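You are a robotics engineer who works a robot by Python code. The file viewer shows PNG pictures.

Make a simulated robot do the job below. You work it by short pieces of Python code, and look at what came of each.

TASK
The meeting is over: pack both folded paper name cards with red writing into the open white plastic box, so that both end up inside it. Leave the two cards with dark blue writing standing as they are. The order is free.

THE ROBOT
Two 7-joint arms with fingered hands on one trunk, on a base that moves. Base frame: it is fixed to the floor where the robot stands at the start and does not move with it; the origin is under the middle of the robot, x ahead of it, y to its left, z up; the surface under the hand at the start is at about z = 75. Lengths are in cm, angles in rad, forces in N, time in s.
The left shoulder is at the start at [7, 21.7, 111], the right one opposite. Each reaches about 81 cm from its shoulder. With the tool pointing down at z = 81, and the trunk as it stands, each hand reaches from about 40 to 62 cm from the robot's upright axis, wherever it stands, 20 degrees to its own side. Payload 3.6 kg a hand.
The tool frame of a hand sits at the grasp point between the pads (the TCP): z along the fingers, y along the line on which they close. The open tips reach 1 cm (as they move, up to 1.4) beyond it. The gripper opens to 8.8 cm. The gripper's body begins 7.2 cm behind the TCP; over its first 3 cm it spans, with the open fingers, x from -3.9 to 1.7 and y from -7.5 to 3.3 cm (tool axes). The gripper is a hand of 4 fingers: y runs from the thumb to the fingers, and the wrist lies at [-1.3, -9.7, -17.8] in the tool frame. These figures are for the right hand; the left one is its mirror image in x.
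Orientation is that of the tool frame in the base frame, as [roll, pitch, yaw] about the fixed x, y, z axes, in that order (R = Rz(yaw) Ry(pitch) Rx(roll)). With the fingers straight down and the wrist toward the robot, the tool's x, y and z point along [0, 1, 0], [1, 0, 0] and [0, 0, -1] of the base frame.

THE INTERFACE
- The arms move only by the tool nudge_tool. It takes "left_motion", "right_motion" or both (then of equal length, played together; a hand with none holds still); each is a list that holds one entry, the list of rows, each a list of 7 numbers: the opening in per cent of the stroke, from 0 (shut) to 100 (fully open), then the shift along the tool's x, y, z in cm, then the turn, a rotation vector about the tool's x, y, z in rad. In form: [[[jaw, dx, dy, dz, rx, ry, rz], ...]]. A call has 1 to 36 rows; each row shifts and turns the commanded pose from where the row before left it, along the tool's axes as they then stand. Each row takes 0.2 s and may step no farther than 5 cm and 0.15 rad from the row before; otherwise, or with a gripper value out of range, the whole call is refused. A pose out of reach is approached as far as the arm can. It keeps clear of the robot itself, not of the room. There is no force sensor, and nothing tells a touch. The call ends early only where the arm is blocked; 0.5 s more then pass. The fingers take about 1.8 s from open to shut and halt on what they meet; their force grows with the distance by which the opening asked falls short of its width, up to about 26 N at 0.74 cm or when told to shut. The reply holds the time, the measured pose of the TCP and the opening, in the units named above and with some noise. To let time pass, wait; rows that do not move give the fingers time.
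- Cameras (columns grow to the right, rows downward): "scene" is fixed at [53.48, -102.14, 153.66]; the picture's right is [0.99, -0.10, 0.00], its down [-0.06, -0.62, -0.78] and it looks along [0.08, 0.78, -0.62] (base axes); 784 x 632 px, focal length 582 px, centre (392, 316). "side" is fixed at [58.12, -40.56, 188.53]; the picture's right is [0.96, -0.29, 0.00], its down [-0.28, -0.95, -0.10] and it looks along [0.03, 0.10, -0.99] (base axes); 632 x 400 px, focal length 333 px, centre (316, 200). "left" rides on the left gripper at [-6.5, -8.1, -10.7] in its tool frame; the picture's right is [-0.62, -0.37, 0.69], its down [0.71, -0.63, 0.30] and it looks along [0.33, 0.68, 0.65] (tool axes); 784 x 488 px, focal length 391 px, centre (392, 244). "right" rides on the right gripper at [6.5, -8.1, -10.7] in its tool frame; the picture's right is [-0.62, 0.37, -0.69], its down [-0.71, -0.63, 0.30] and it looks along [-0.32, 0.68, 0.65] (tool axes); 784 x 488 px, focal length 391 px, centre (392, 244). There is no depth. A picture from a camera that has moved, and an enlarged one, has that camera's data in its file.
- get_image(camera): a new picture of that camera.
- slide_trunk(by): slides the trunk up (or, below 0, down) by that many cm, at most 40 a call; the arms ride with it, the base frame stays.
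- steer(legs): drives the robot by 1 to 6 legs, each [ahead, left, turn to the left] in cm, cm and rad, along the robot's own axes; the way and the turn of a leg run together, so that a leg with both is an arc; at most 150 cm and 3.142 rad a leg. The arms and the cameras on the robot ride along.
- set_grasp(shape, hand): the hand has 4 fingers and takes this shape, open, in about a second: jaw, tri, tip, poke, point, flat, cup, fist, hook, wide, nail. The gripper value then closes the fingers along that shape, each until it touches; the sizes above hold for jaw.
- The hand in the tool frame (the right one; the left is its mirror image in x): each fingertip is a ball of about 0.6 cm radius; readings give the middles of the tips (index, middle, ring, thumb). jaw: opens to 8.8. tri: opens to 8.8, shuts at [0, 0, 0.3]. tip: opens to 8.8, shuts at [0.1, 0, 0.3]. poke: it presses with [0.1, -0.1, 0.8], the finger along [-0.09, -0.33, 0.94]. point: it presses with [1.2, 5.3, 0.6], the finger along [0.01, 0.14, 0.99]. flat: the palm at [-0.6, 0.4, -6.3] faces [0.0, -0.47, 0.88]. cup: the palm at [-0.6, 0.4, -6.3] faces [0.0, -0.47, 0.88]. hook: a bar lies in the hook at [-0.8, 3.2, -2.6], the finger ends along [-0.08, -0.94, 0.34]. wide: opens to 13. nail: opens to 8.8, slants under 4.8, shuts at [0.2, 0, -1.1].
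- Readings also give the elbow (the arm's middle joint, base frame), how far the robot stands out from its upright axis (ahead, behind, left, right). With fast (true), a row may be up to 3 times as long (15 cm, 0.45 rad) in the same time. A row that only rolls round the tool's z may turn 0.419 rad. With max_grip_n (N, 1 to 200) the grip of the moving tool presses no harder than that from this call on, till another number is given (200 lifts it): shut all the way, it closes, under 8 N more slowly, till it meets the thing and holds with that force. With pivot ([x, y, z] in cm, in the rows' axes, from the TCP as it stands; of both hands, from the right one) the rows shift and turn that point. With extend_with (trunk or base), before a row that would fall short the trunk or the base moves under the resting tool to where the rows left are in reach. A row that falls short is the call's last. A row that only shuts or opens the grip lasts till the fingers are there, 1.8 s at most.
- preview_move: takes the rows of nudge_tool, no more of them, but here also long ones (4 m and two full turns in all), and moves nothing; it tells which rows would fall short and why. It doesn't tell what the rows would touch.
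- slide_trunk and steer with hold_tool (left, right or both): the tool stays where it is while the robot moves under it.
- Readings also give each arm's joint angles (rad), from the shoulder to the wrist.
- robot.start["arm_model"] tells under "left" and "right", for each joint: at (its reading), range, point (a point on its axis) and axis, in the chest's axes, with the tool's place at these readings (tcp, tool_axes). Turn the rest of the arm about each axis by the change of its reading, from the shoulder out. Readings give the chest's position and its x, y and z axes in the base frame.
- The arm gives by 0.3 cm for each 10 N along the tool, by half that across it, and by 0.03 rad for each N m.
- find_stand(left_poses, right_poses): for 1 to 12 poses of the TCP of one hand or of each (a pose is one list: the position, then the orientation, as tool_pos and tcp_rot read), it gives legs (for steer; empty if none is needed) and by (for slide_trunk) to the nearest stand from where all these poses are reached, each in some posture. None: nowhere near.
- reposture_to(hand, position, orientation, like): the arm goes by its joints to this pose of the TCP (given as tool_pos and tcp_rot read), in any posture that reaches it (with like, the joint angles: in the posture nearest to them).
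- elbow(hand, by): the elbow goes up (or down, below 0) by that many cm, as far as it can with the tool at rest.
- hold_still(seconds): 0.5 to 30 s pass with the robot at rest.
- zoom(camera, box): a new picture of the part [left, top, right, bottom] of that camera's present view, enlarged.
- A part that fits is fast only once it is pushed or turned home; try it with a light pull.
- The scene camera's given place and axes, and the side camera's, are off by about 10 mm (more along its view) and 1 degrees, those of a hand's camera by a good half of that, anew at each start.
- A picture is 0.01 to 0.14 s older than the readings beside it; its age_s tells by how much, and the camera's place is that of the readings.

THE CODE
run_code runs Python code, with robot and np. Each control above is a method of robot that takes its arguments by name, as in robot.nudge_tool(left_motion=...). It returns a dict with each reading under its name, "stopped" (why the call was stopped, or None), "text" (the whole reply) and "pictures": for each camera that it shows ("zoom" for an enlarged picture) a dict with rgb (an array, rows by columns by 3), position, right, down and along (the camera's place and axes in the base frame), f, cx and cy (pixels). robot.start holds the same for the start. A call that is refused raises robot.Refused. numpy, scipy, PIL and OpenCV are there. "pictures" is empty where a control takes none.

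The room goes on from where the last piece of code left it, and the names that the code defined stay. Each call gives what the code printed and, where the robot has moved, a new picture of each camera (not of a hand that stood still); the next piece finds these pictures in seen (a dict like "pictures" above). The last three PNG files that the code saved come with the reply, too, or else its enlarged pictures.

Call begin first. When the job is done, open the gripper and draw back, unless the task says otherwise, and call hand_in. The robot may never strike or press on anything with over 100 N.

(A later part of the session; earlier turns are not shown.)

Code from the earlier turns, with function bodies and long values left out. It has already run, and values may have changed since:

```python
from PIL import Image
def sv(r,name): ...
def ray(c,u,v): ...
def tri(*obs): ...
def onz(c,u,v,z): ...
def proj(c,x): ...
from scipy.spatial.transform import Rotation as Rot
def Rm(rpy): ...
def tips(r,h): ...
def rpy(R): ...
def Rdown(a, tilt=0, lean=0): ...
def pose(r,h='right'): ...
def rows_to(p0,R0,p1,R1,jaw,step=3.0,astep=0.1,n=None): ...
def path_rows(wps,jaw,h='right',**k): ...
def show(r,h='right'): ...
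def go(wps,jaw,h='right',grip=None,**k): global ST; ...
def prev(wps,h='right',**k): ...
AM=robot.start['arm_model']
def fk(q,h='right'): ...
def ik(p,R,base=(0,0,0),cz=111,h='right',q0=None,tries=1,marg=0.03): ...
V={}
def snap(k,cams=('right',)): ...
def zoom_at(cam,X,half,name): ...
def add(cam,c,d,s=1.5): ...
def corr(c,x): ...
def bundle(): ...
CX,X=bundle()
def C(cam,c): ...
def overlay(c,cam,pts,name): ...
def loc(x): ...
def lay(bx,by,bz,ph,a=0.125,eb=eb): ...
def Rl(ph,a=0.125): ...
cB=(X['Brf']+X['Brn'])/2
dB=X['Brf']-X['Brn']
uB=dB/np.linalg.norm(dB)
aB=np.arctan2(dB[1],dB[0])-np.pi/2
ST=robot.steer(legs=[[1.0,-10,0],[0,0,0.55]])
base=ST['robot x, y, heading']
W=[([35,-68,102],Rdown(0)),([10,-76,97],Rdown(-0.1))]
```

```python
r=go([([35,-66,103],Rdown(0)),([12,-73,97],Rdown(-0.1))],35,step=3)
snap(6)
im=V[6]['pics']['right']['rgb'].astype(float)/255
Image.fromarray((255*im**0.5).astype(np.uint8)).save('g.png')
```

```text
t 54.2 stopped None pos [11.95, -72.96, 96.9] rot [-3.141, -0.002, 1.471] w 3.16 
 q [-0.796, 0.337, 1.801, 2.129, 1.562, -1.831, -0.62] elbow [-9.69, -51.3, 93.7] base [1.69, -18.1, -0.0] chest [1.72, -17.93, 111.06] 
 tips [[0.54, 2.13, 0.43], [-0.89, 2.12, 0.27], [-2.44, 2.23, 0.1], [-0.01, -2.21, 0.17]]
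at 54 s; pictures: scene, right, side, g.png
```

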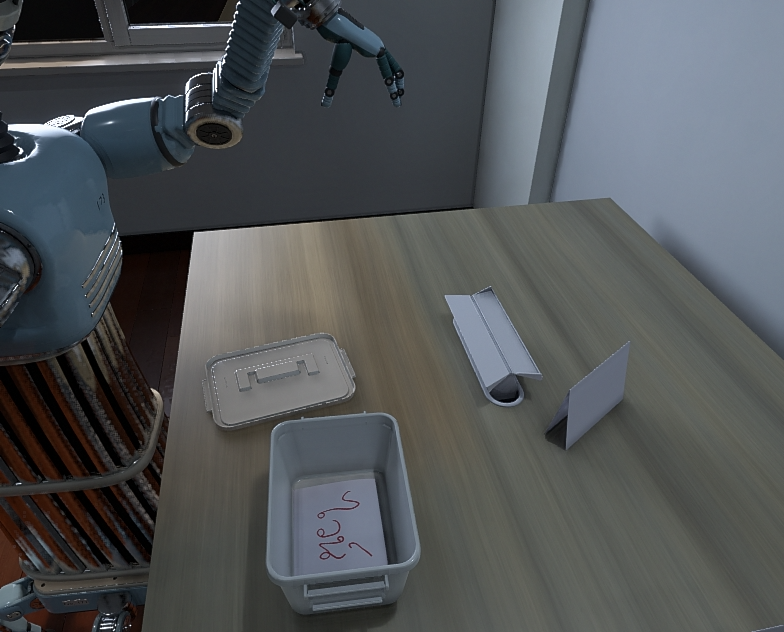

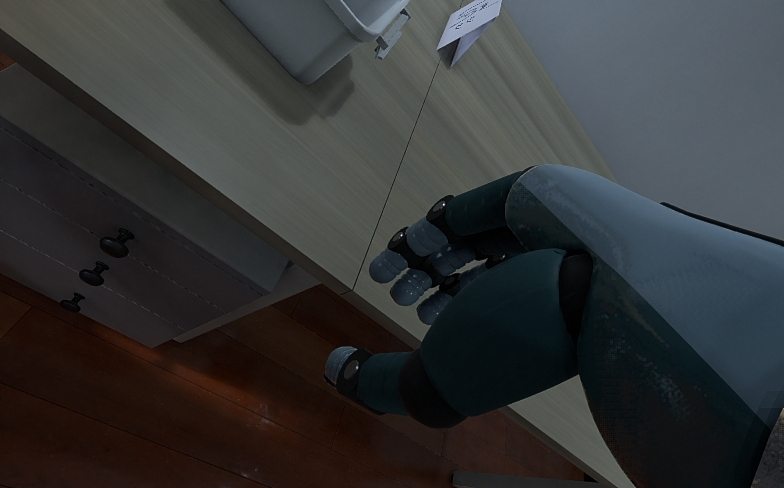

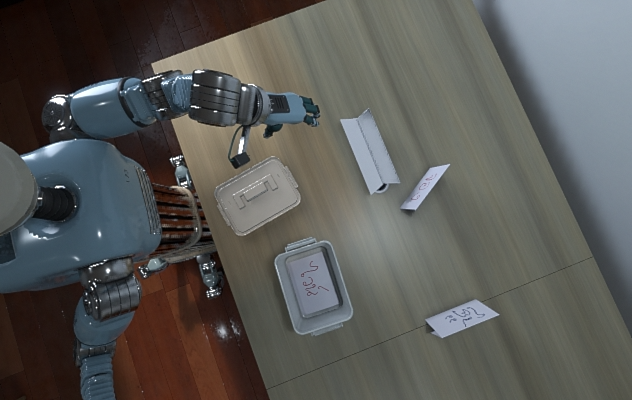

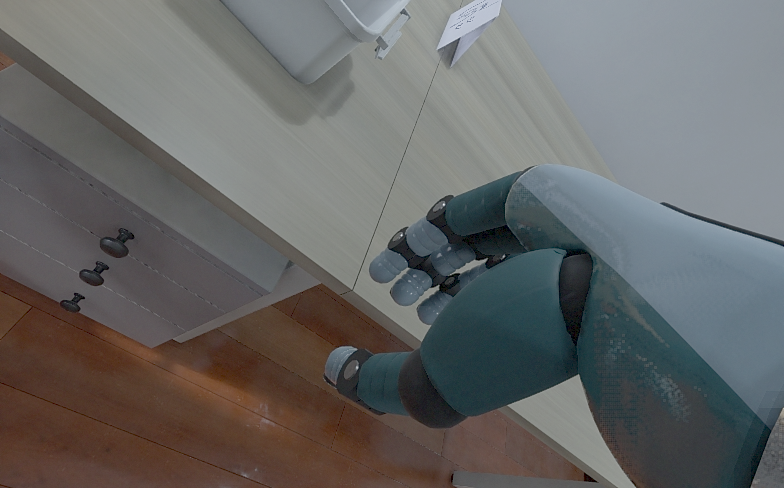

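```python
W=[([12,-66,92],Rdown(0.55,0,0.15))]
prev(W)
r=go(W,35,step=2,astep=0.08)
snap(7)
im=V[7]['pics']['right']['rgb'].astype(float)/255
Image.fromarray((255*im**0.5).astype(np.uint8)).save('g.png')
```

```text
every row is in reach
right fingertips at the last pose, as now bent (base frame): [[13.5, -64.6, 91.4], [14.2, -65.8, 91.4], [15.1, -67.0, 91.6], [10.1, -67.2, 92.2]]
t 56.5 stopped None pos [12.09, -66.04, 91.9] rot [-2.99, -0.001, 2.121] w 3.16 
 q [-0.906, 0.26, 1.611, 2.262, 1.676, -1.936, -1.07] elbow [-11.73, -49.38, 95.12] base [1.69, -18.1, -0.0] chest [1.96, -17.94, 110.99] 
 tips [[0.54, 2.13, 0.43], [-0.89, 2.12, 0.27], [-2.44, 2.23, 0.1], [-0.01, -2.21, 0.17]]
at 56 s; pictures: scene, right, side, g.png
```

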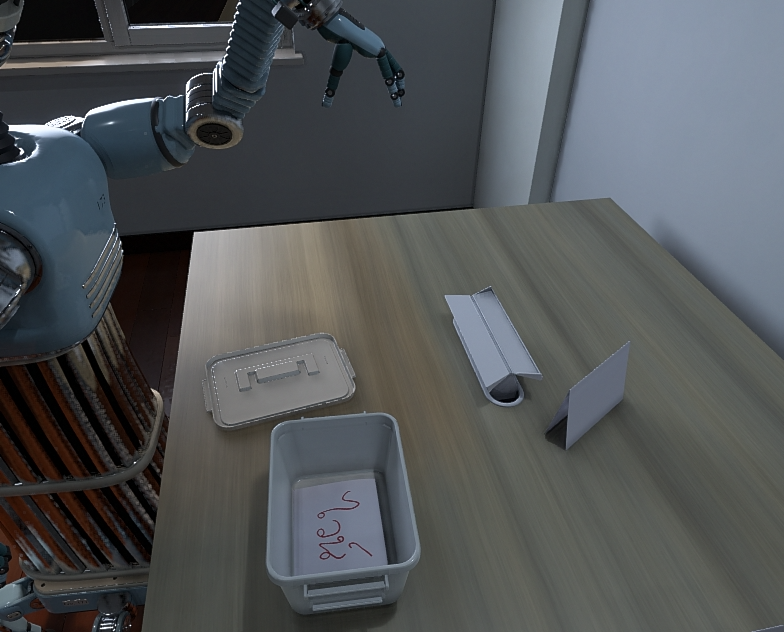

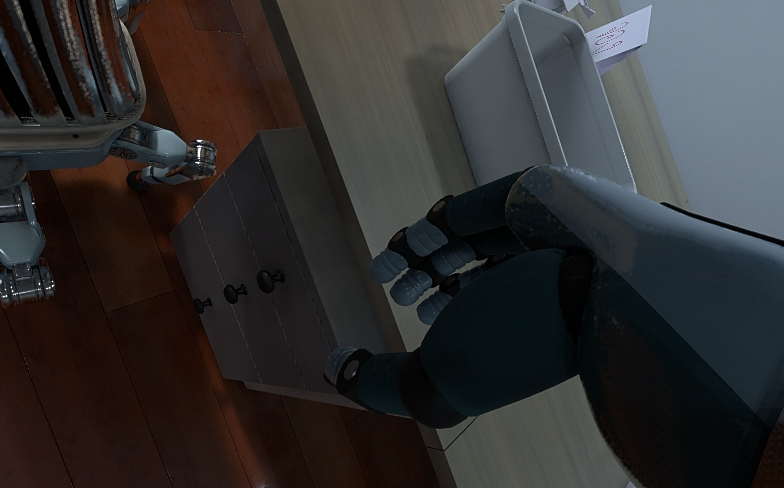

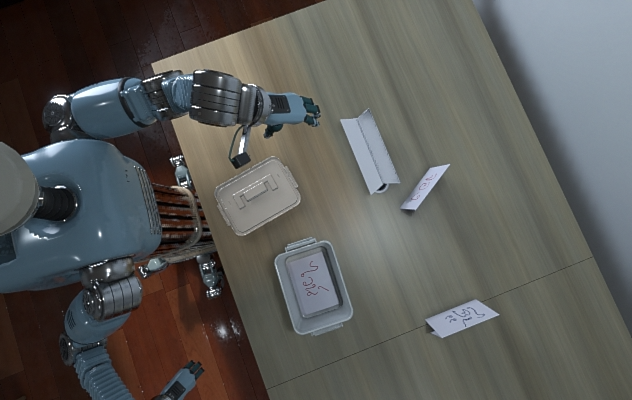

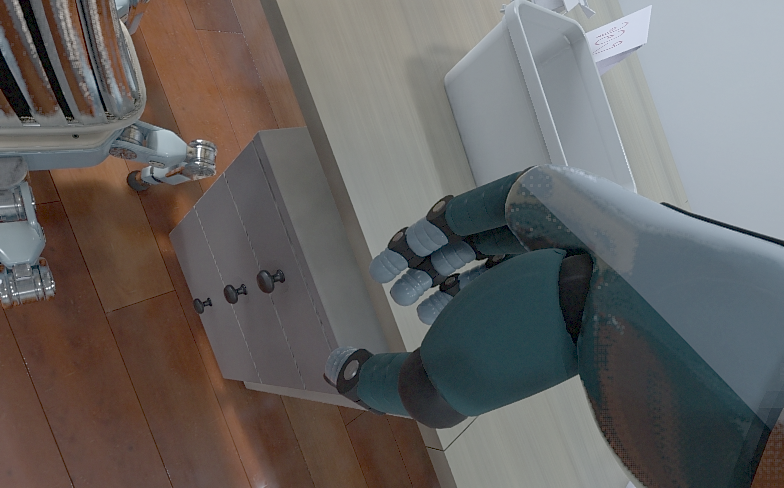

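```python
c6=C('right',V[6]['pics']['right']);c7=C('right',V[7]['pics']['right'])
print('knob',tri((c6,113,247),(c7,265,280)),tri((c6,91,277),(c7,230,293)),tri((c6,70,305),(c7,199,305)))
print('cab bottom corners',onz(c7,170,234,0),onz(c7,224,379,0),onz(c6,152,347,0))
print('cab top corner',[onz(c7,259,131,z) for z in (50,55,60)])
print('foot',onz(c7,137,183,1.5))
print('knee FR',[onz(c7,203,160,z) for z in (15,20,25)])
sc=C('scene',seen['scene']);sd=C('side',seen['side'])
print('knee mid',tri((c7,25,285),(sd,214,290)),tri((c7,25,285),(sc,108,628)))
print('panel',onz(c7,245,384,0),onz(c6,175,341,0))
```

```text
knob (array([ 25.94, -62.28,  50.61]), array([0.1, 0.1])) (array([ 26.83, -62.18,  32.49]), array([0.07, 0.07])) (array([ 25.7 , -62.35,  15.7 ]), array([0.06, 0.06]))
cab bottom corners [ 27.85 -43.57   0.  ] [ 30.47 -80.97   0.  ] [ 30.54 -80.6    0.  ]
cab top corner [array([ 31.93, -39.99,  50.  ]), array([ 29.31, -42.22,  55.  ]), array([ 26.68, -44.46,  60.  ])]
foot [ 23.79 -30.74   1.5 ]
knee FR [array([ 34.99, -31.09,  15.  ]), array([ 33.22, -32.95,  20.  ]), array([ 31.46, -34.8 ,  25.  ])]
knee mid (array([  1.17, -51.5 ,  19.8 ]), array([0.26, 0.26])) (array([  5.17, -51.13,  40.49]), array([4.87, 4.87]))
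panel [ 34.8  -84.19   0.  ] [ 34.36 -83.96   0.  ]
at 56 s; pictures: none, as the robot has not moved
```

```python
W=[([14,-68,100],Rdown(0.1)),([35,-62,104],Rdown(-0.2)),([48,-58,104],Rdown(-0.5))]
prev(W)
r=go(W,60,step=3,astep=0.08)
ST=robot.steer(legs=[[-0.7,10,0]]);show(ST)
```

```text
every row is in reach
right fingertips at the last pose, as now bent (base frame): [[50.0, -58.6, 104.0], [49.3, -59.8, 104.0], [48.7, -61.2, 104.2], [46.0, -56.9, 104.1]]
t 60.9 stopped None pos [48.08, -57.93, 104.38] rot [3.139, -0.003, 1.071] w 5.12 
 q [-0.824, 1.557, 1.178, 2.093, 1.197, -1.52, 0.963] elbow [11.1, -67.52, 111.74] base [1.69, -18.1, -0.0] chest [1.76, -18.07, 111.02] 
 tips [[0.55, 3.15, 0.32], [-0.88, 3.21, 0.32], [-2.38, 3.26, 0.11], [0.02, -3.29, 0.16]]
t 63.4 stopped None pos [47.42, -48.11, 104.36] rot [3.139, -0.003, 1.071] w 5.12 
 q [-0.822, 1.555, 1.176, 2.094, 1.197, -1.52, 0.962] elbow [10.5, -57.69, 111.98] base [0.84, -8.33, -0.002] chest [1.1, -8.09, 111.03] 
 tips [[0.55, 3.15, 0.32], [-0.88, 3.21, 0.32], [-2.38, 3.26, 0.11], [0.02, -3.29, 0.16]]
at 63 s; pictures: scene, right, left, side
```

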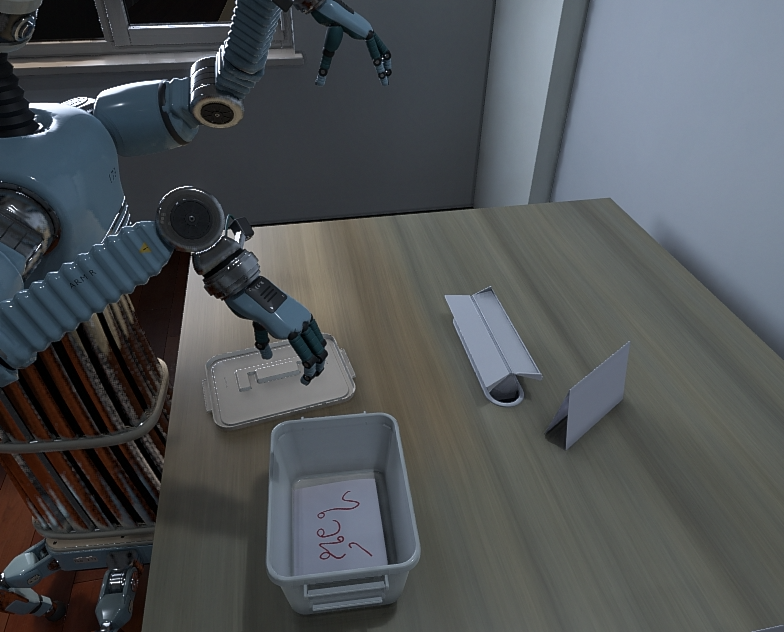

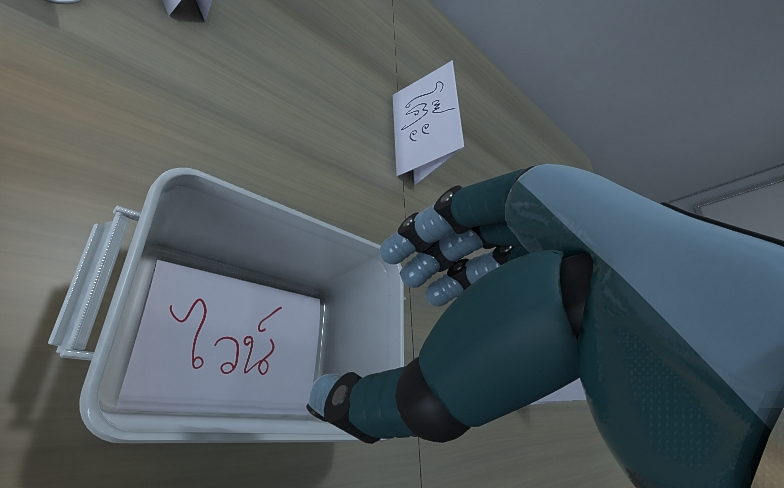

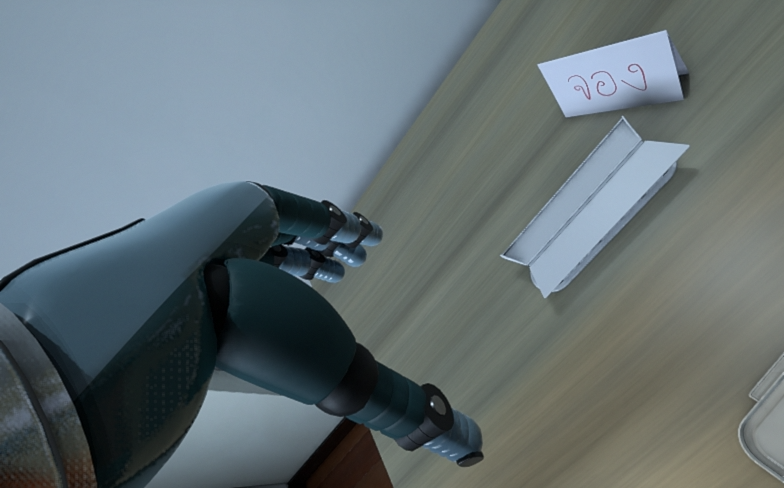

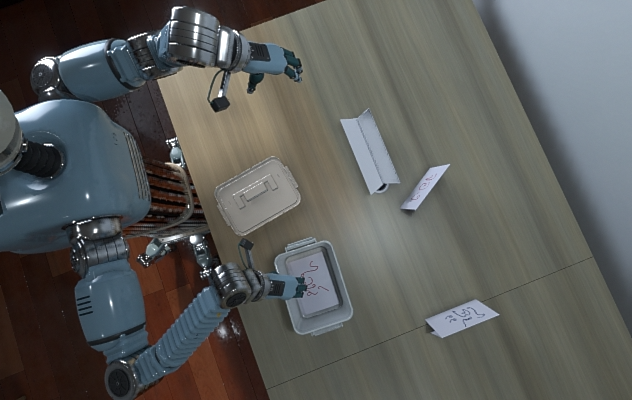

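```python
ST=robot.steer(legs=[[0,0,0.5]]);show(ST)
if not ST['stopped']:
    ST=robot.steer(legs=[[0,0,0.5]]);show(ST)
z12=sv(robot.zoom(camera='side',box=[60,100,280,300]),'z12.png')
z11=sv(robot.zoom(camera='scene',box=[0,260,330,632]),'z11.png')
```

```text
t 67.9 stopped None pos [61.19, -19.83, 104.33] rot [3.137, -0.002, 1.588] w 5.12 
 q [-0.822, 1.555, 1.176, 2.094, 1.197, -1.52, 0.962] elbow [33.69, -46.37, 111.55] base [1.09, -8.07, 0.519] chest [1.12, -8.04, 111.03] 
 tips [[0.55, 3.15, 0.32], [-0.88, 3.21, 0.32], [-2.38, 3.26, 0.11], [0.02, -3.29, 0.16]]
t 72.2 stopped None pos [59.31, 10.7, 104.29] rot [3.138, 0.0, 2.095] w 5.12 
 q [-0.82, 1.555, 1.176, 2.093, 1.197, -1.52, 0.96] elbow [48.19, -25.96, 111.83] base [1.18, -7.9, 1.023] chest [1.14, -8.0, 111.09] 
 tips [[0.55, 3.15, 0.32], [-0.88, 3.21, 0.32], [-2.38, 3.26, 0.11], [0.02, -3.29, 0.16]]
at 72 s; pictures: scene, right, left, side, z12.png, z11.png
```

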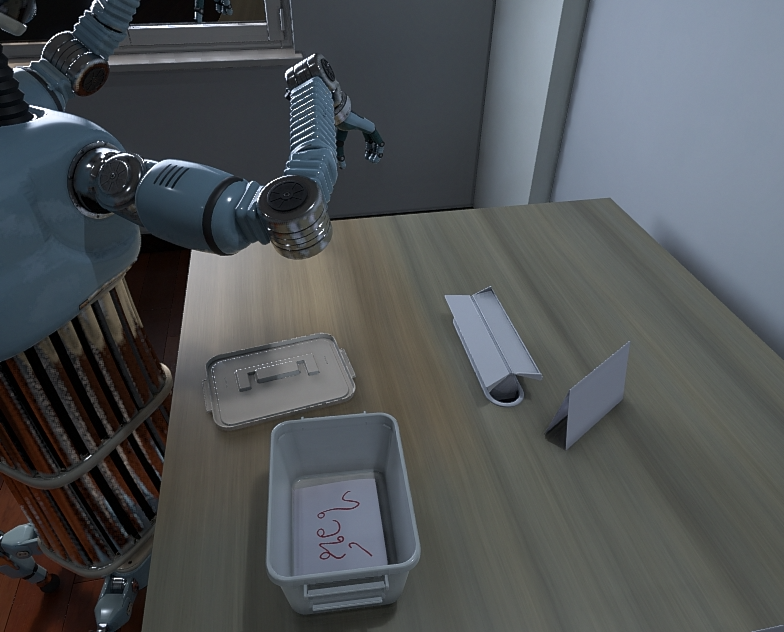

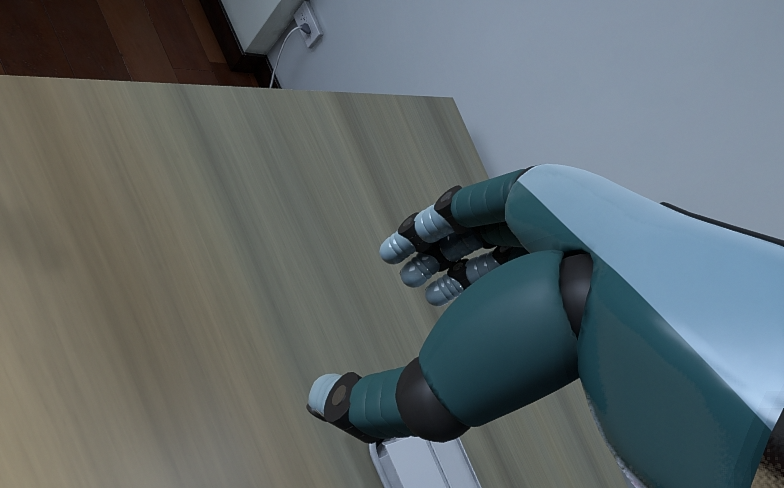

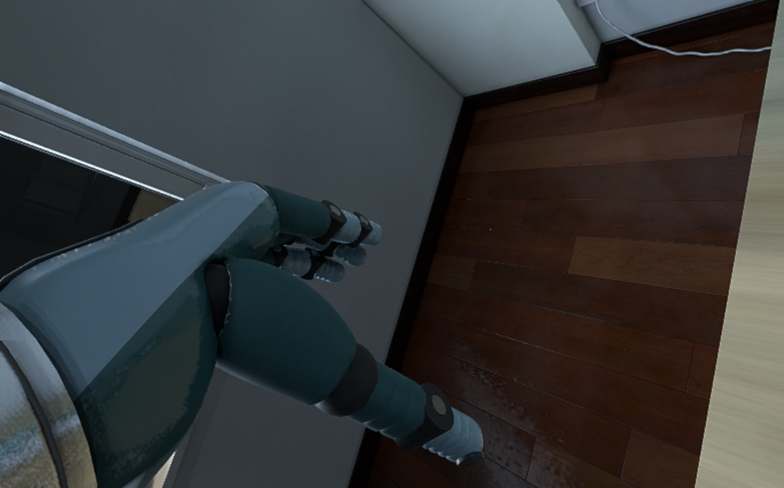

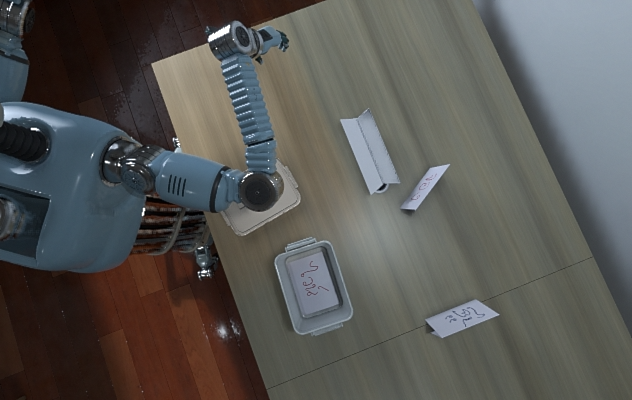

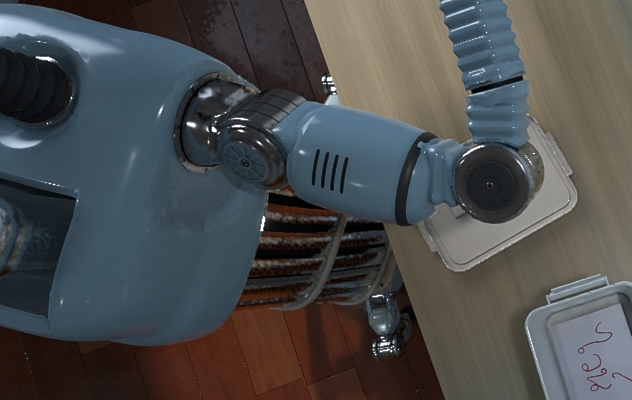

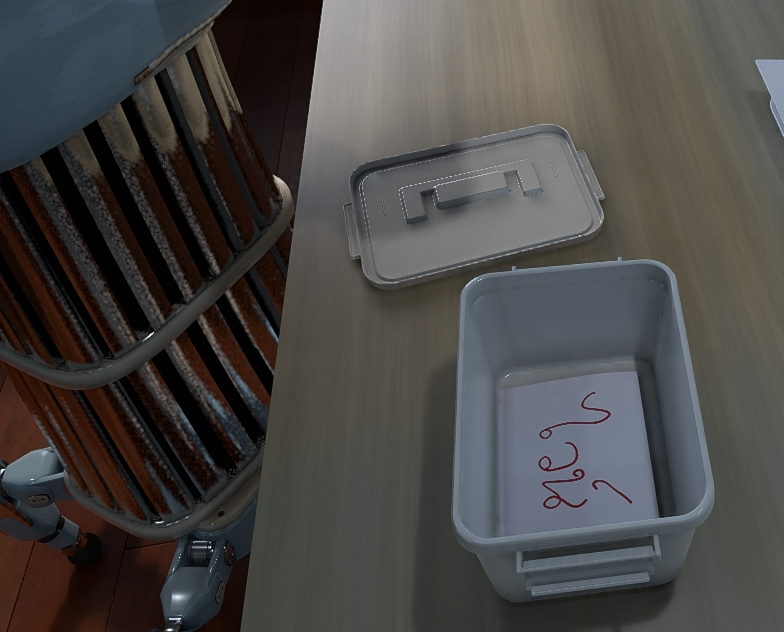

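```python
def steer_to(x,y):
    global ST
    bx,by,th=ST['robot x, y, heading'];dx,dy=x-bx,y-by
    ST=robot.steer(legs=[[float(dx*np.cos(th)+dy*np.sin(th)),float(-dx*np.sin(th)+dy*np.cos(th)),0]]);show(ST)
steer_to(2.3,-13)
base=ST['robot x, y, heading']
RB=Rdown(aB,0.6,-0.12);gB=cB-uB*1.6+[0,0,-2.2]
print(gB,RB[:,2])
for p in (gB+[-6,-2,14],gB+[0,0,6],gB): print(ik(p,RB,base=base,tries=3))
W=[([72,-15,103],Rdown(-0.2,0.3)),(gB+[-7,-2,14],RB),(gB+[-1.5,-1,6],RB),(gB,RB)]
prev(W)
```

```text
t 73.9 stopped None pos [60.55, 5.74, 104.35] rot [3.138, 0.002, 2.095] w 5.12 
 q [-0.82, 1.553, 1.176, 2.094, 1.197, -1.52, 0.96] elbow [49.39, -30.91, 111.52] base [2.17, -13.65, 1.02] chest [2.35, -13.11, 111.12] 
 tips [[0.55, 3.15, 0.32], [-0.88, 3.21, 0.32], [-2.38, 3.26, 0.11], [0.02, -3.29, 0.16]]
[ 95.05961131 -36.87642322  85.71229728] [ 0.52706654  0.22535299 -0.81940033]
(np.float64(0.0), array([-0.83,  1.1 ,  1.36,  1.25,  0.56, -1.12,  1.44]), array([ 42.8, -38.6, 103.8]))
(np.float64(0.0), array([-0.37,  1.29,  0.71,  0.79,  0.59, -0.82,  1.51]), array([ 47.4, -33.3, 104.7]))
(np.float64(0.0), array([-0.04,  1.16,  0.56,  0.67,  0.4 , -0.72,  1.45]), array([ 47.6, -31. , 101.3]))
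every row is in reach
right fingertips at the last pose, as now bent (base frame): [[97.2, -39.4, 85.9], [96.2, -40.1, 85.1], [95.2, -40.9, 84.4], [93.4, -34.2, 85.1]]
at 74 s; pictures: scene, right, left, side
```

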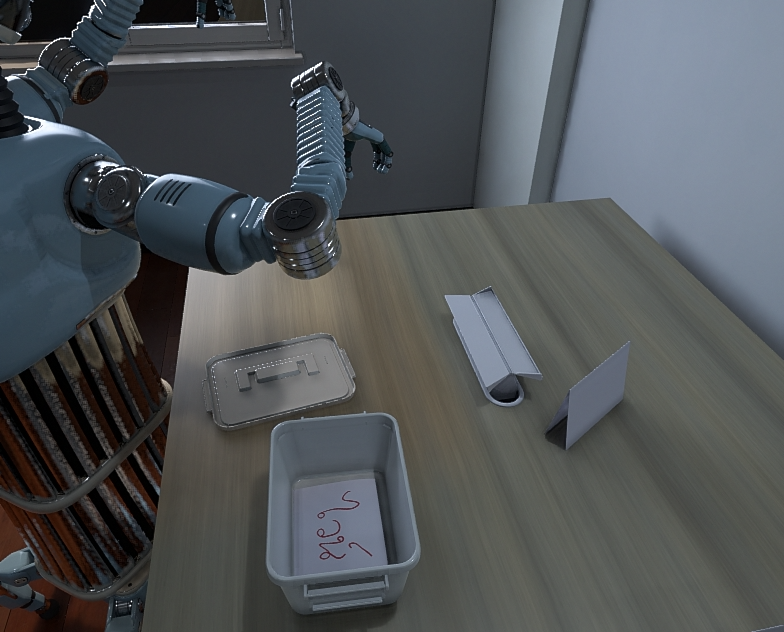

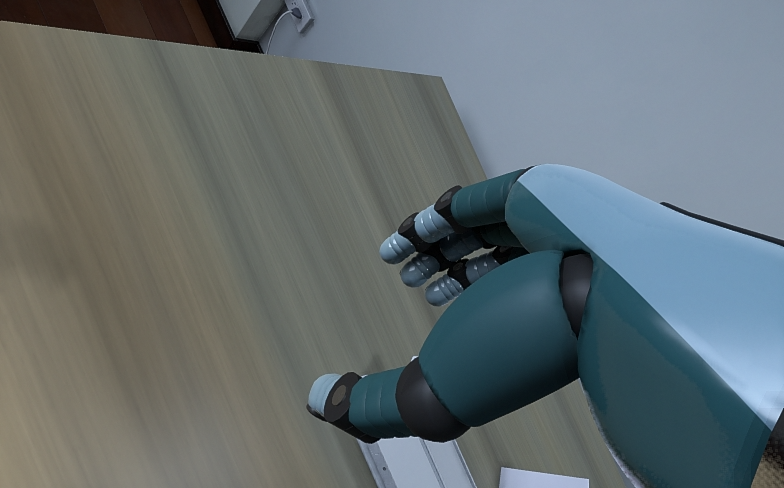

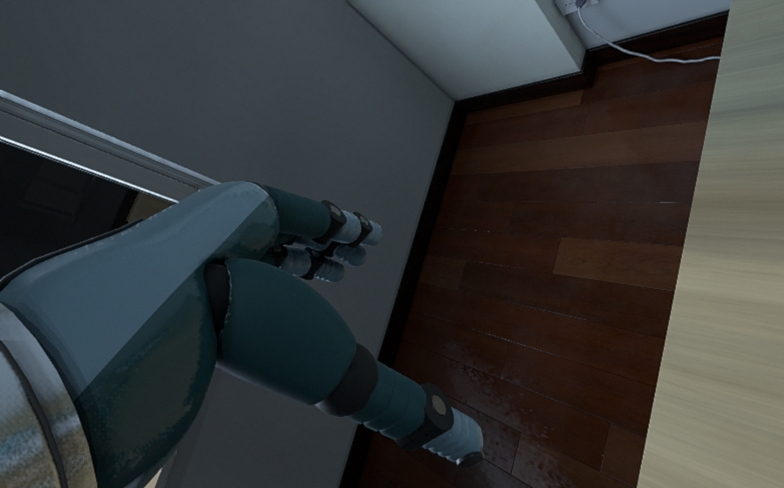

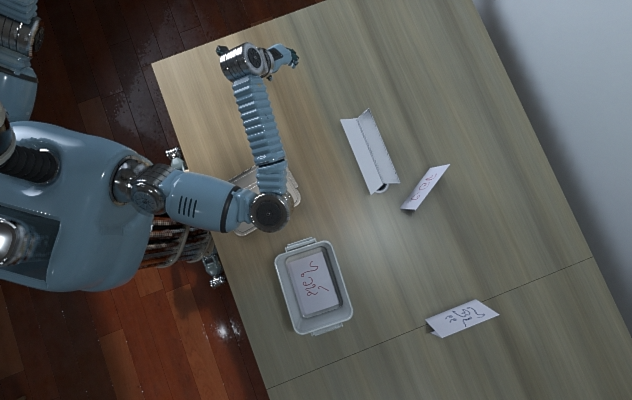

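```python
RB=Rdown(aB,0.52,-0.1);gB=cB-uB*1.4+[0,0,-2.2]
W=[([72,-15,103],Rdown(-0.2,0.3)),(gB+[-7,-2,14],RB),(gB-uB*1.5+[0,0,6],RB)]
prev(W+[(gB,RB)])
r=go(W,60,step=2.5,astep=0.08)
snap(8)
overlay(V[8]['pics']['right'],'right',[X[k] for k in X]+list(tips(ST,'right'))+[gB],'o1.png')
zb=zoom_at('scene',gB,90,'zb.png')
zc=zoom_at('side',gB,60,'zc.png')
```

```text
every row is in reach
right fingertips at the last pose, as now bent (base frame): [[97.3, -39.3, 85.8], [96.3, -40.0, 85.1], [95.2, -40.9, 84.6], [93.5, -34.1, 85.1]]
t 80.3 stopped None pos [93.84, -37.83, 91.59] rot [3.046, -0.521, 0.616] w 5.12 
 q [-0.592, 1.318, 0.838, 0.796, 0.719, -0.862, 1.438] elbow [47.2, -33.63, 106.15] base [1.86, -13.0, 1.017] chest [2.21, -13.2, 110.94] 
 tips [[0.55, 3.15, 0.32], [-0.88, 3.21, 0.32], [-2.38, 3.26, 0.11], [0.02, -3.29, 0.16]]
at 80 s; pictures: scene, right, side, o1.png, zb.png, zc.png
```

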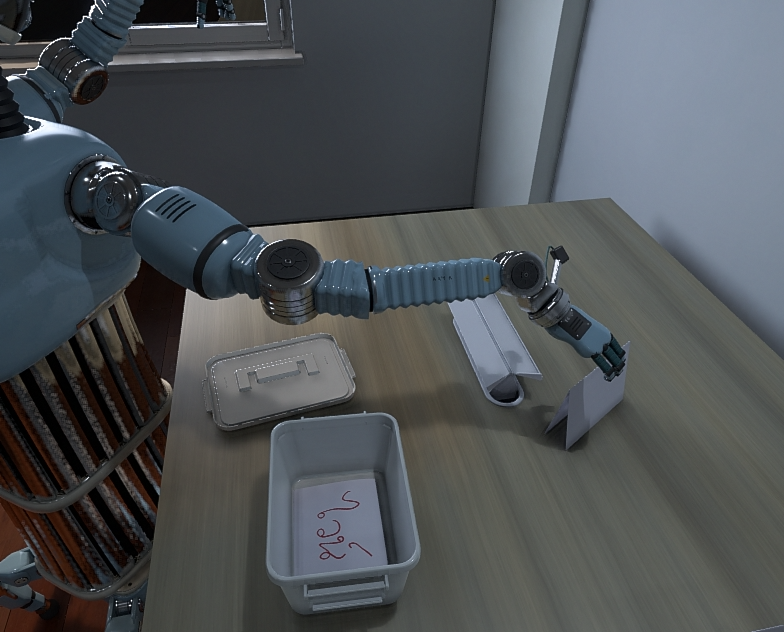

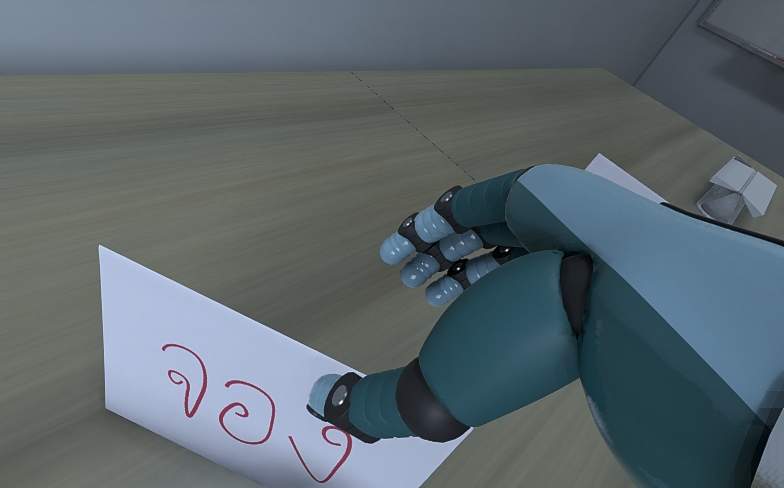

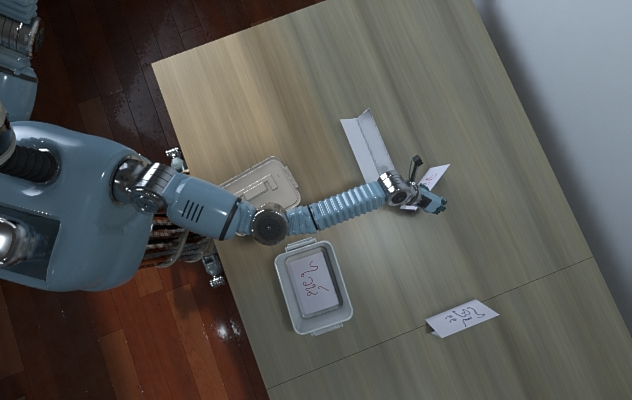

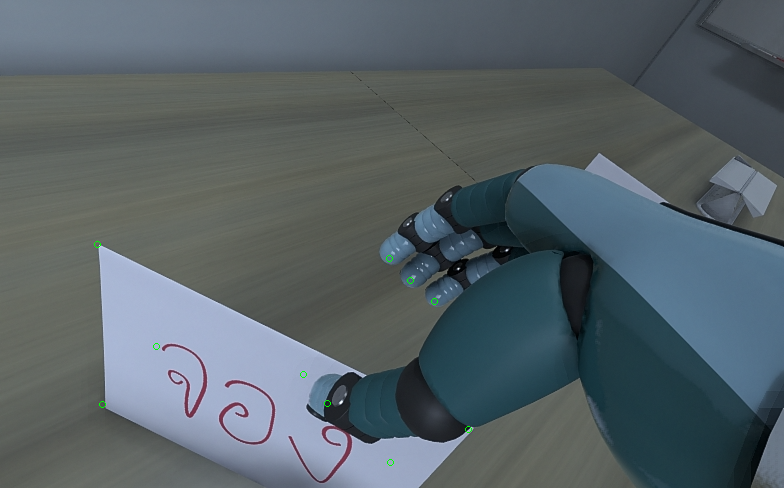

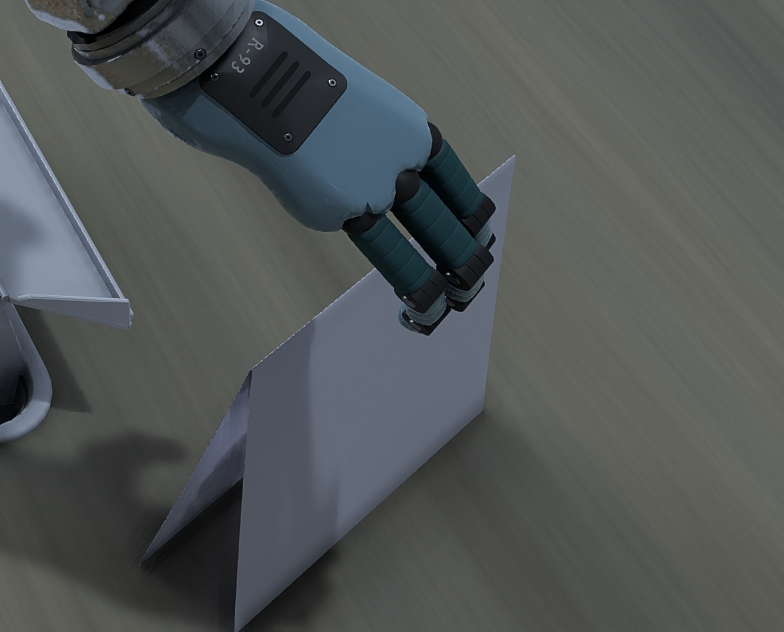

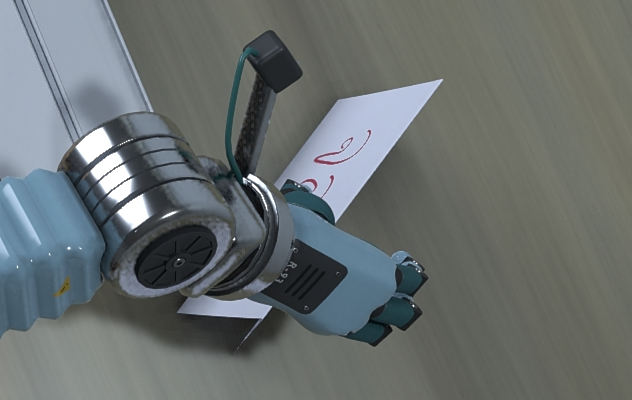

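```python
r=go([(gB,RB)],60,step=1.2)
print(gB)
zb=zoom_at('scene',gB,90,'zb.png')
```

```text
t 82.5 stopped None pos [95.34, -36.66, 85.83] rot [3.045, -0.521, 0.61] w 5.12 
 q [0.094, 1.375, -0.099, 0.515, 0.892, -0.663, 1.492] elbow [49.27, -29.83, 105.61] base [1.86, -13.0, 1.017] chest [2.26, -13.17, 110.91] 
 tips [[0.55, 3.15, 0.32], [-0.88, 3.21, 0.32], [-2.38, 3.26, 0.11], [0.02, -3.29, 0.16]]
[ 95.22302456 -36.76113036  85.71421145]
at 83 s; pictures: scene, right, side, zb.png
```

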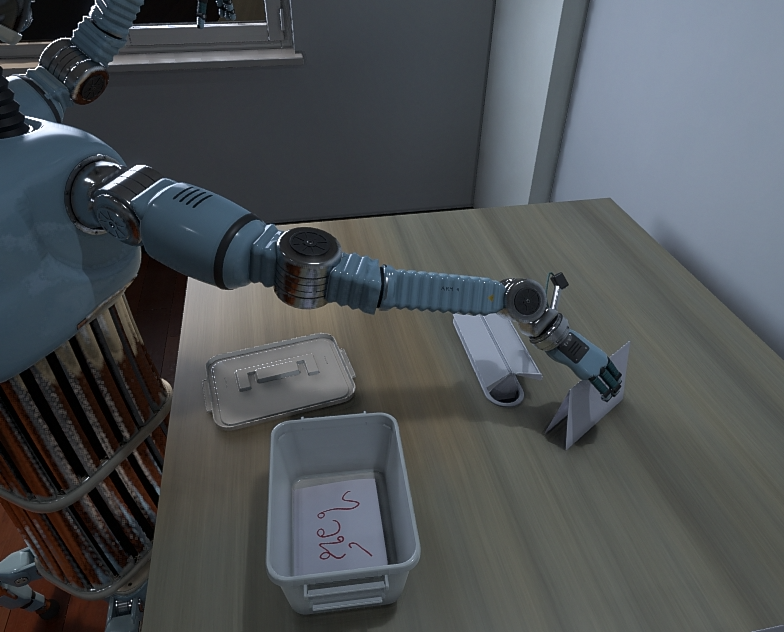

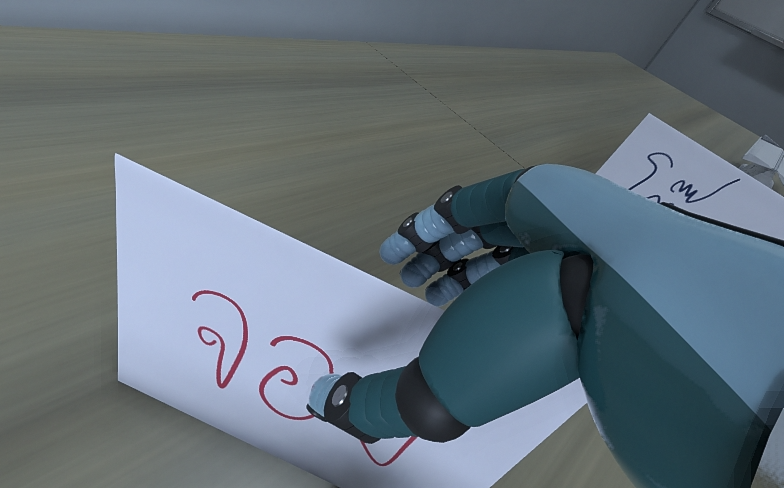

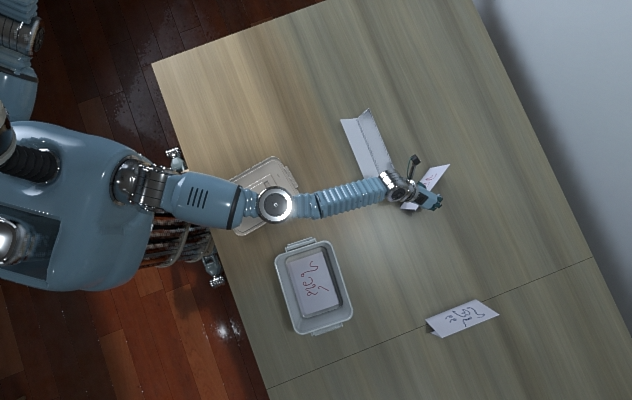

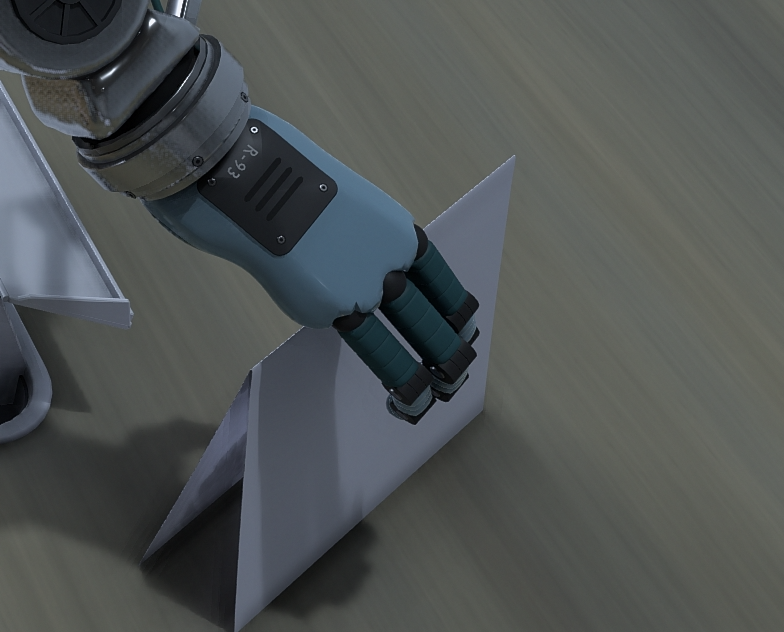

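```python
ST=robot.nudge_tool(right_motion=[[[30,0,0,0,0,0,0]]],max_grip_n=4)
ST=robot.nudge_tool(right_motion=[[[0,0,0,0,0,0,0]]*3],max_grip_n=4);show(ST)
p,R=pose(ST)
r=go([(p+[0,0,3],RB)],0,step=0.8)
r=go([(p+[-1,0,8],RB),(p+[-3,0,17],RB)],0,step=1.5)
snap(9)
zb=zoom_at('scene',np.array(ST['right_tool_pos'])-[0,0,4],100,'zb.png')
zc=zoom_at('side',np.array(ST['right_tool_pos'])-[0,0,4],70,'zc.png')
```

```text
t 85.9 stopped None pos [95.31, -36.68, 85.85] rot [3.045, -0.521, 0.61] w 0.0 
 q [0.093, 1.375, -0.099, 0.515, 0.892, -0.663, 1.492] elbow [49.27, -29.83, 105.61] base [1.86, -13.0, 1.017] chest [2.23, -13.17, 110.91] 
 tips [[0.51, 0.38, 0.42], [-0.93, 0.19, 0.49], [-2.33, -0.12, 0.13], [0.03, -0.83, 0.4]]
t 87.2 stopped None pos [95.3, -36.65, 88.7] rot [3.04, -0.524, 0.613] w 0.0 
 q [-0.295, 1.485, 0.089, 0.614, 1.054, -0.672, 1.569] elbow [49.39, -30.79, 108.32] base [1.86, -13.0, 1.017] chest [2.23, -13.18, 110.91] 
 tips [[0.58, 0.37, 0.43], [-0.9, 0.11, 0.54], [-2.34, -0.06, -0.01], [-0.03, -0.76, 0.49]]
t 90.0 stopped None pos [92.39, -36.62, 102.8] rot [3.038, -0.517, 0.615] w 0.0 
 q [-0.527, 1.307, 1.164, 0.979, 0.524, -1.18, 1.293] elbow [47.28, -33.65, 106.8] base [1.86, -13.0, 1.017] chest [2.24, -13.25, 111.65] 
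 tips [[0.58, 0.37, 0.43], [-0.9, 0.11, 0.54], [-2.34, -0.06, -0.01], [-0.03, -0.76, 0.49]]
at 90 s; pictures: scene, right, side, zb.png, zc.png
```

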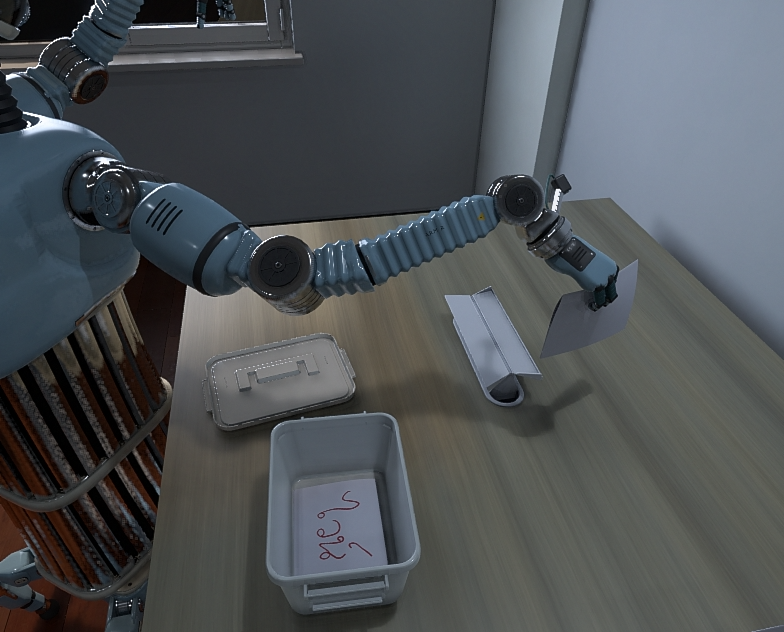

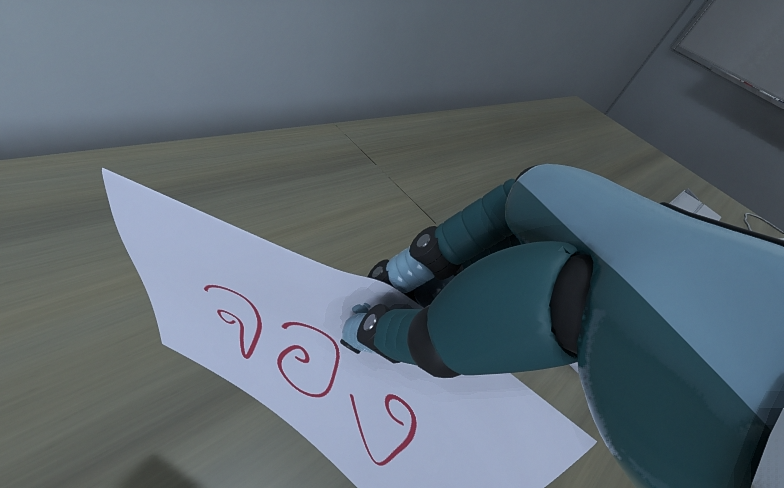

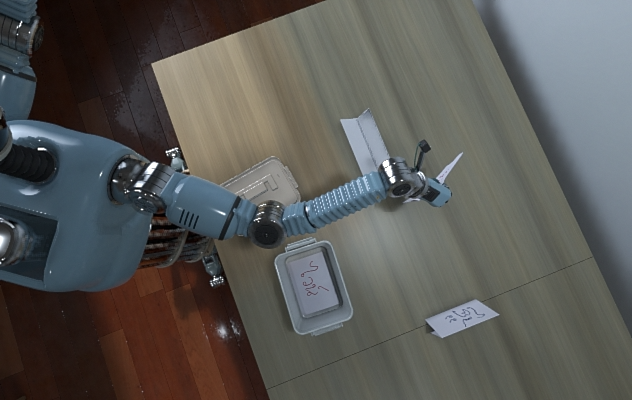

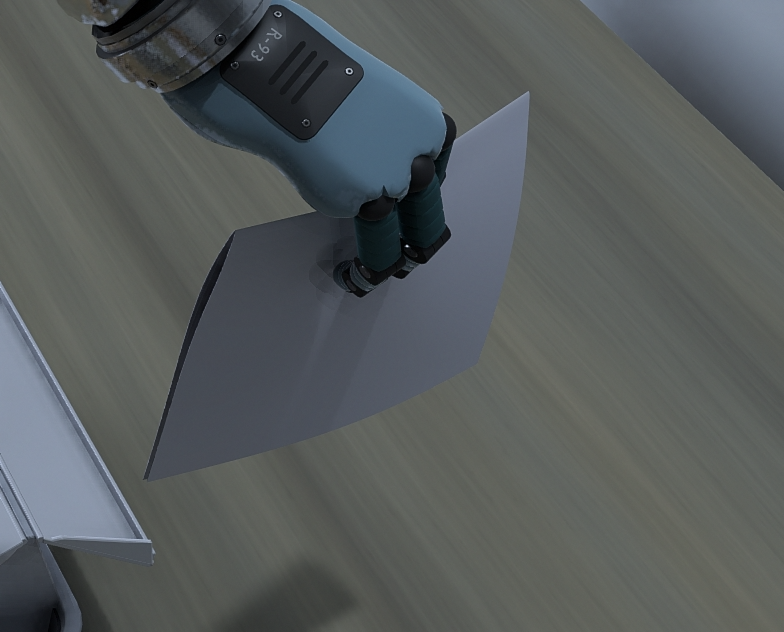

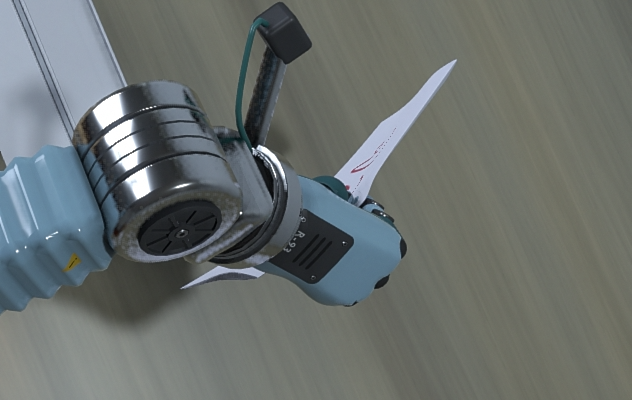

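```python
p,R=pose(ST)
cr=C('right',V[9]['pics']['right']);cb=C('scene',zb);cc=C('side',zc)
K={}
for n,o in dict(rf=[(cr,102,168),(cb,529,92),(cc,457,59)],bf=[(cr,162,343),(cb,479,363),(cc,385,118)],rn=[(cr,597,441),(cb,235,230),(cc,264,274)],bn=[(cb,144,480),(cc,181,289)]).items():
    x,e=tri(*o);K[n]=loc(x);print(n,x,e,loc(x))
u=(K['rf']-K['rn']+K['bf']-K['bn']);u/=np.linalg.norm(u)
w=(K['bf']+K['bn']-K['rf']-K['rn']);w-=u*(w@u);w/=np.linalg.norm(w)
Mc=np.column_stack([u,np.cross(w,u),w])   # card axes in tool frame
ebB=(K['bf']+K['bn'])/2
print(Mc.round(2),ebB)
def layB(bx,by,bz,ph,a=0.0,t=0.0):
    R=Rot.from_rotvec([0,ph,0]).as_matrix()@Rdown(a,t)@Mc.T
    return np.array([bx,by,bz])-R@ebB,R
for args in [(52,-54.4,92,0),(49,-54.4,86,0.5),(46.5,-54.4,77,0.6)]:
    pp,RR=layB(*args)
    print(args,pp.round(1),'wrist',(pp+RR@[-1.3,-9.7,-17.8]).round(1),'knuckles',(pp+RR@[-3,3.5,-6.3]).round(1),(pp+RR@[1,3.5,-6.3]).round(1))
    print('   here',ik(pp,RR,base=ST['robot x, y, heading'],tries=3));print('   front',ik(pp,RR,base=(1.4,-15,0),q0=[0.9,0.95,-0.7,1.3,1.2,-1.6,0],tries=3))
```

```text
rf [100.57 -30.27 104.47] [0.07 0.03 0.05] [ 9.82 -0.84  3.59]
bf [101.3  -31.36  91.29] [0.36 0.33 0.2 ] [ 3.28 -0.72 15.11]
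rn [ 85.24 -39.01 105.29] [0.16 0.19 0.29] [-5.04 -1.57 -5.93]
bn [ 84.34 -38.19  92.35] [0.01 0.01] [-11.67  -3.9    5.01]
[[ 0.83 -0.14 -0.54]
 [ 0.11  0.99 -0.09]
 [ 0.55  0.02  0.84]] [-4.195 -2.31  10.06 ]
(52, -54.4, 92, 0) [ 53.5 -56.2 102.9] wrist [ 43.9 -68.  116.2] knuckles [ 57.3 -61.7 106.9] [ 56.8 -58.4 109. ]
   here (np.float64(0.0), array([-0.98,  0.6 ,  2.35,  1.15,  1.48, -1.98, -0.38]), array([ 28.8, -43.9, 100.6]))
   front (np.float64(0.0), array([ 0.81,  1.53, -0.63,  1.52,  2.16, -1.07, -0.07]), array([ 12.1, -64.3, 110.7]))
(49, -54.4, 86, 0.5) [ 55.6 -56.2  94.8] wrist [ 53.5 -68.  111.2] knuckles [ 60.8 -61.7  96.5] [ 61.3 -58.4  98.6]
   here (np.float64(0.0), array([ 1.59,  2.48, -1.54,  0.79, -1.03,  1.71,  2.73]), array([ 30. , -45.7, 110.7]))
   front (np.float64(0.0), array([ 0.94,  0.98, -0.45,  1.05,  1.55, -1.69,  0.12]), array([ 23.3, -59. , 103.4]))
(46.5, -54.4, 77, 0.6) [ 53.9 -56.2  85.1] wrist [ 53.5 -68.  101.6] knuckles [ 59.3 -61.7  86.3] [ 60.  -58.4  88.4]
   here (np.float64(0.0), array([-0.96,  0.73,  1.94,  0.7 ,  1.18, -1.92, -0.48]), array([ 33. , -42.9, 101. ]))
   front (np.float64(0.0), array([ 0.79,  0.94, -0.48,  0.99,  1.54, -1.6 ,  0.04]), array([ 22.5, -58.4, 100.6]))
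at 90 s; pictures: none, as the robot has not moved
```

```python
Rf=layB(52,-54.4,92,0)[1]
W=[([80,-30,106],Rot.from_rotvec([0,0,-0.6]).as_matrix()@Rf),([67,-24,106],Rot.from_rotvec([0,0,-0.1]).as_matrix()@Rf)]
prev(W)
r=go(W,0,step=2,astep=0.06)
steer_to(1.0,-8)
```

```text
every row is in reach
right fingertips at the last pose, as now bent (base frame): [[67.2, -23.4, 106.1], [67.2, -24.6, 105.2], [67.0, -26.1, 104.8], [66.3, -23.9, 105.7]]
t 94.0 stopped None pos [67.15, -24.37, 106.22] rot [3.039, -0.567, 1.644] w 0.0 
 q [-0.468, 0.698, 1.62, 2.021, 1.189, -1.688, 0.529] elbow [36.89, -36.4, 93.84] base [1.86, -13.0, 1.017] chest [2.26, -13.16, 110.96] 
 tips [[0.58, 0.37, 0.43], [-0.9, 0.11, 0.54], [-2.34, -0.06, -0.01], [-0.03, -0.76, 0.49]]
t 95.8 stopped None pos [66.38, -19.19, 106.01] rot [3.043, -0.568, 1.642] w 0.0 
 q [-0.468, 0.698, 1.618, 2.023, 1.189, -1.688, 0.532] elbow [36.15, -31.27, 93.68] base [1.2, -8.26, 1.02] chest [1.46, -8.15, 110.93] 
 tips [[0.58, 0.37, 0.43], [-0.9, 0.11, 0.54], [-2.34, -0.06, -0.01], [-0.03, -0.76, 0.49]]
at 96 s; pictures: scene, right, left, side
```

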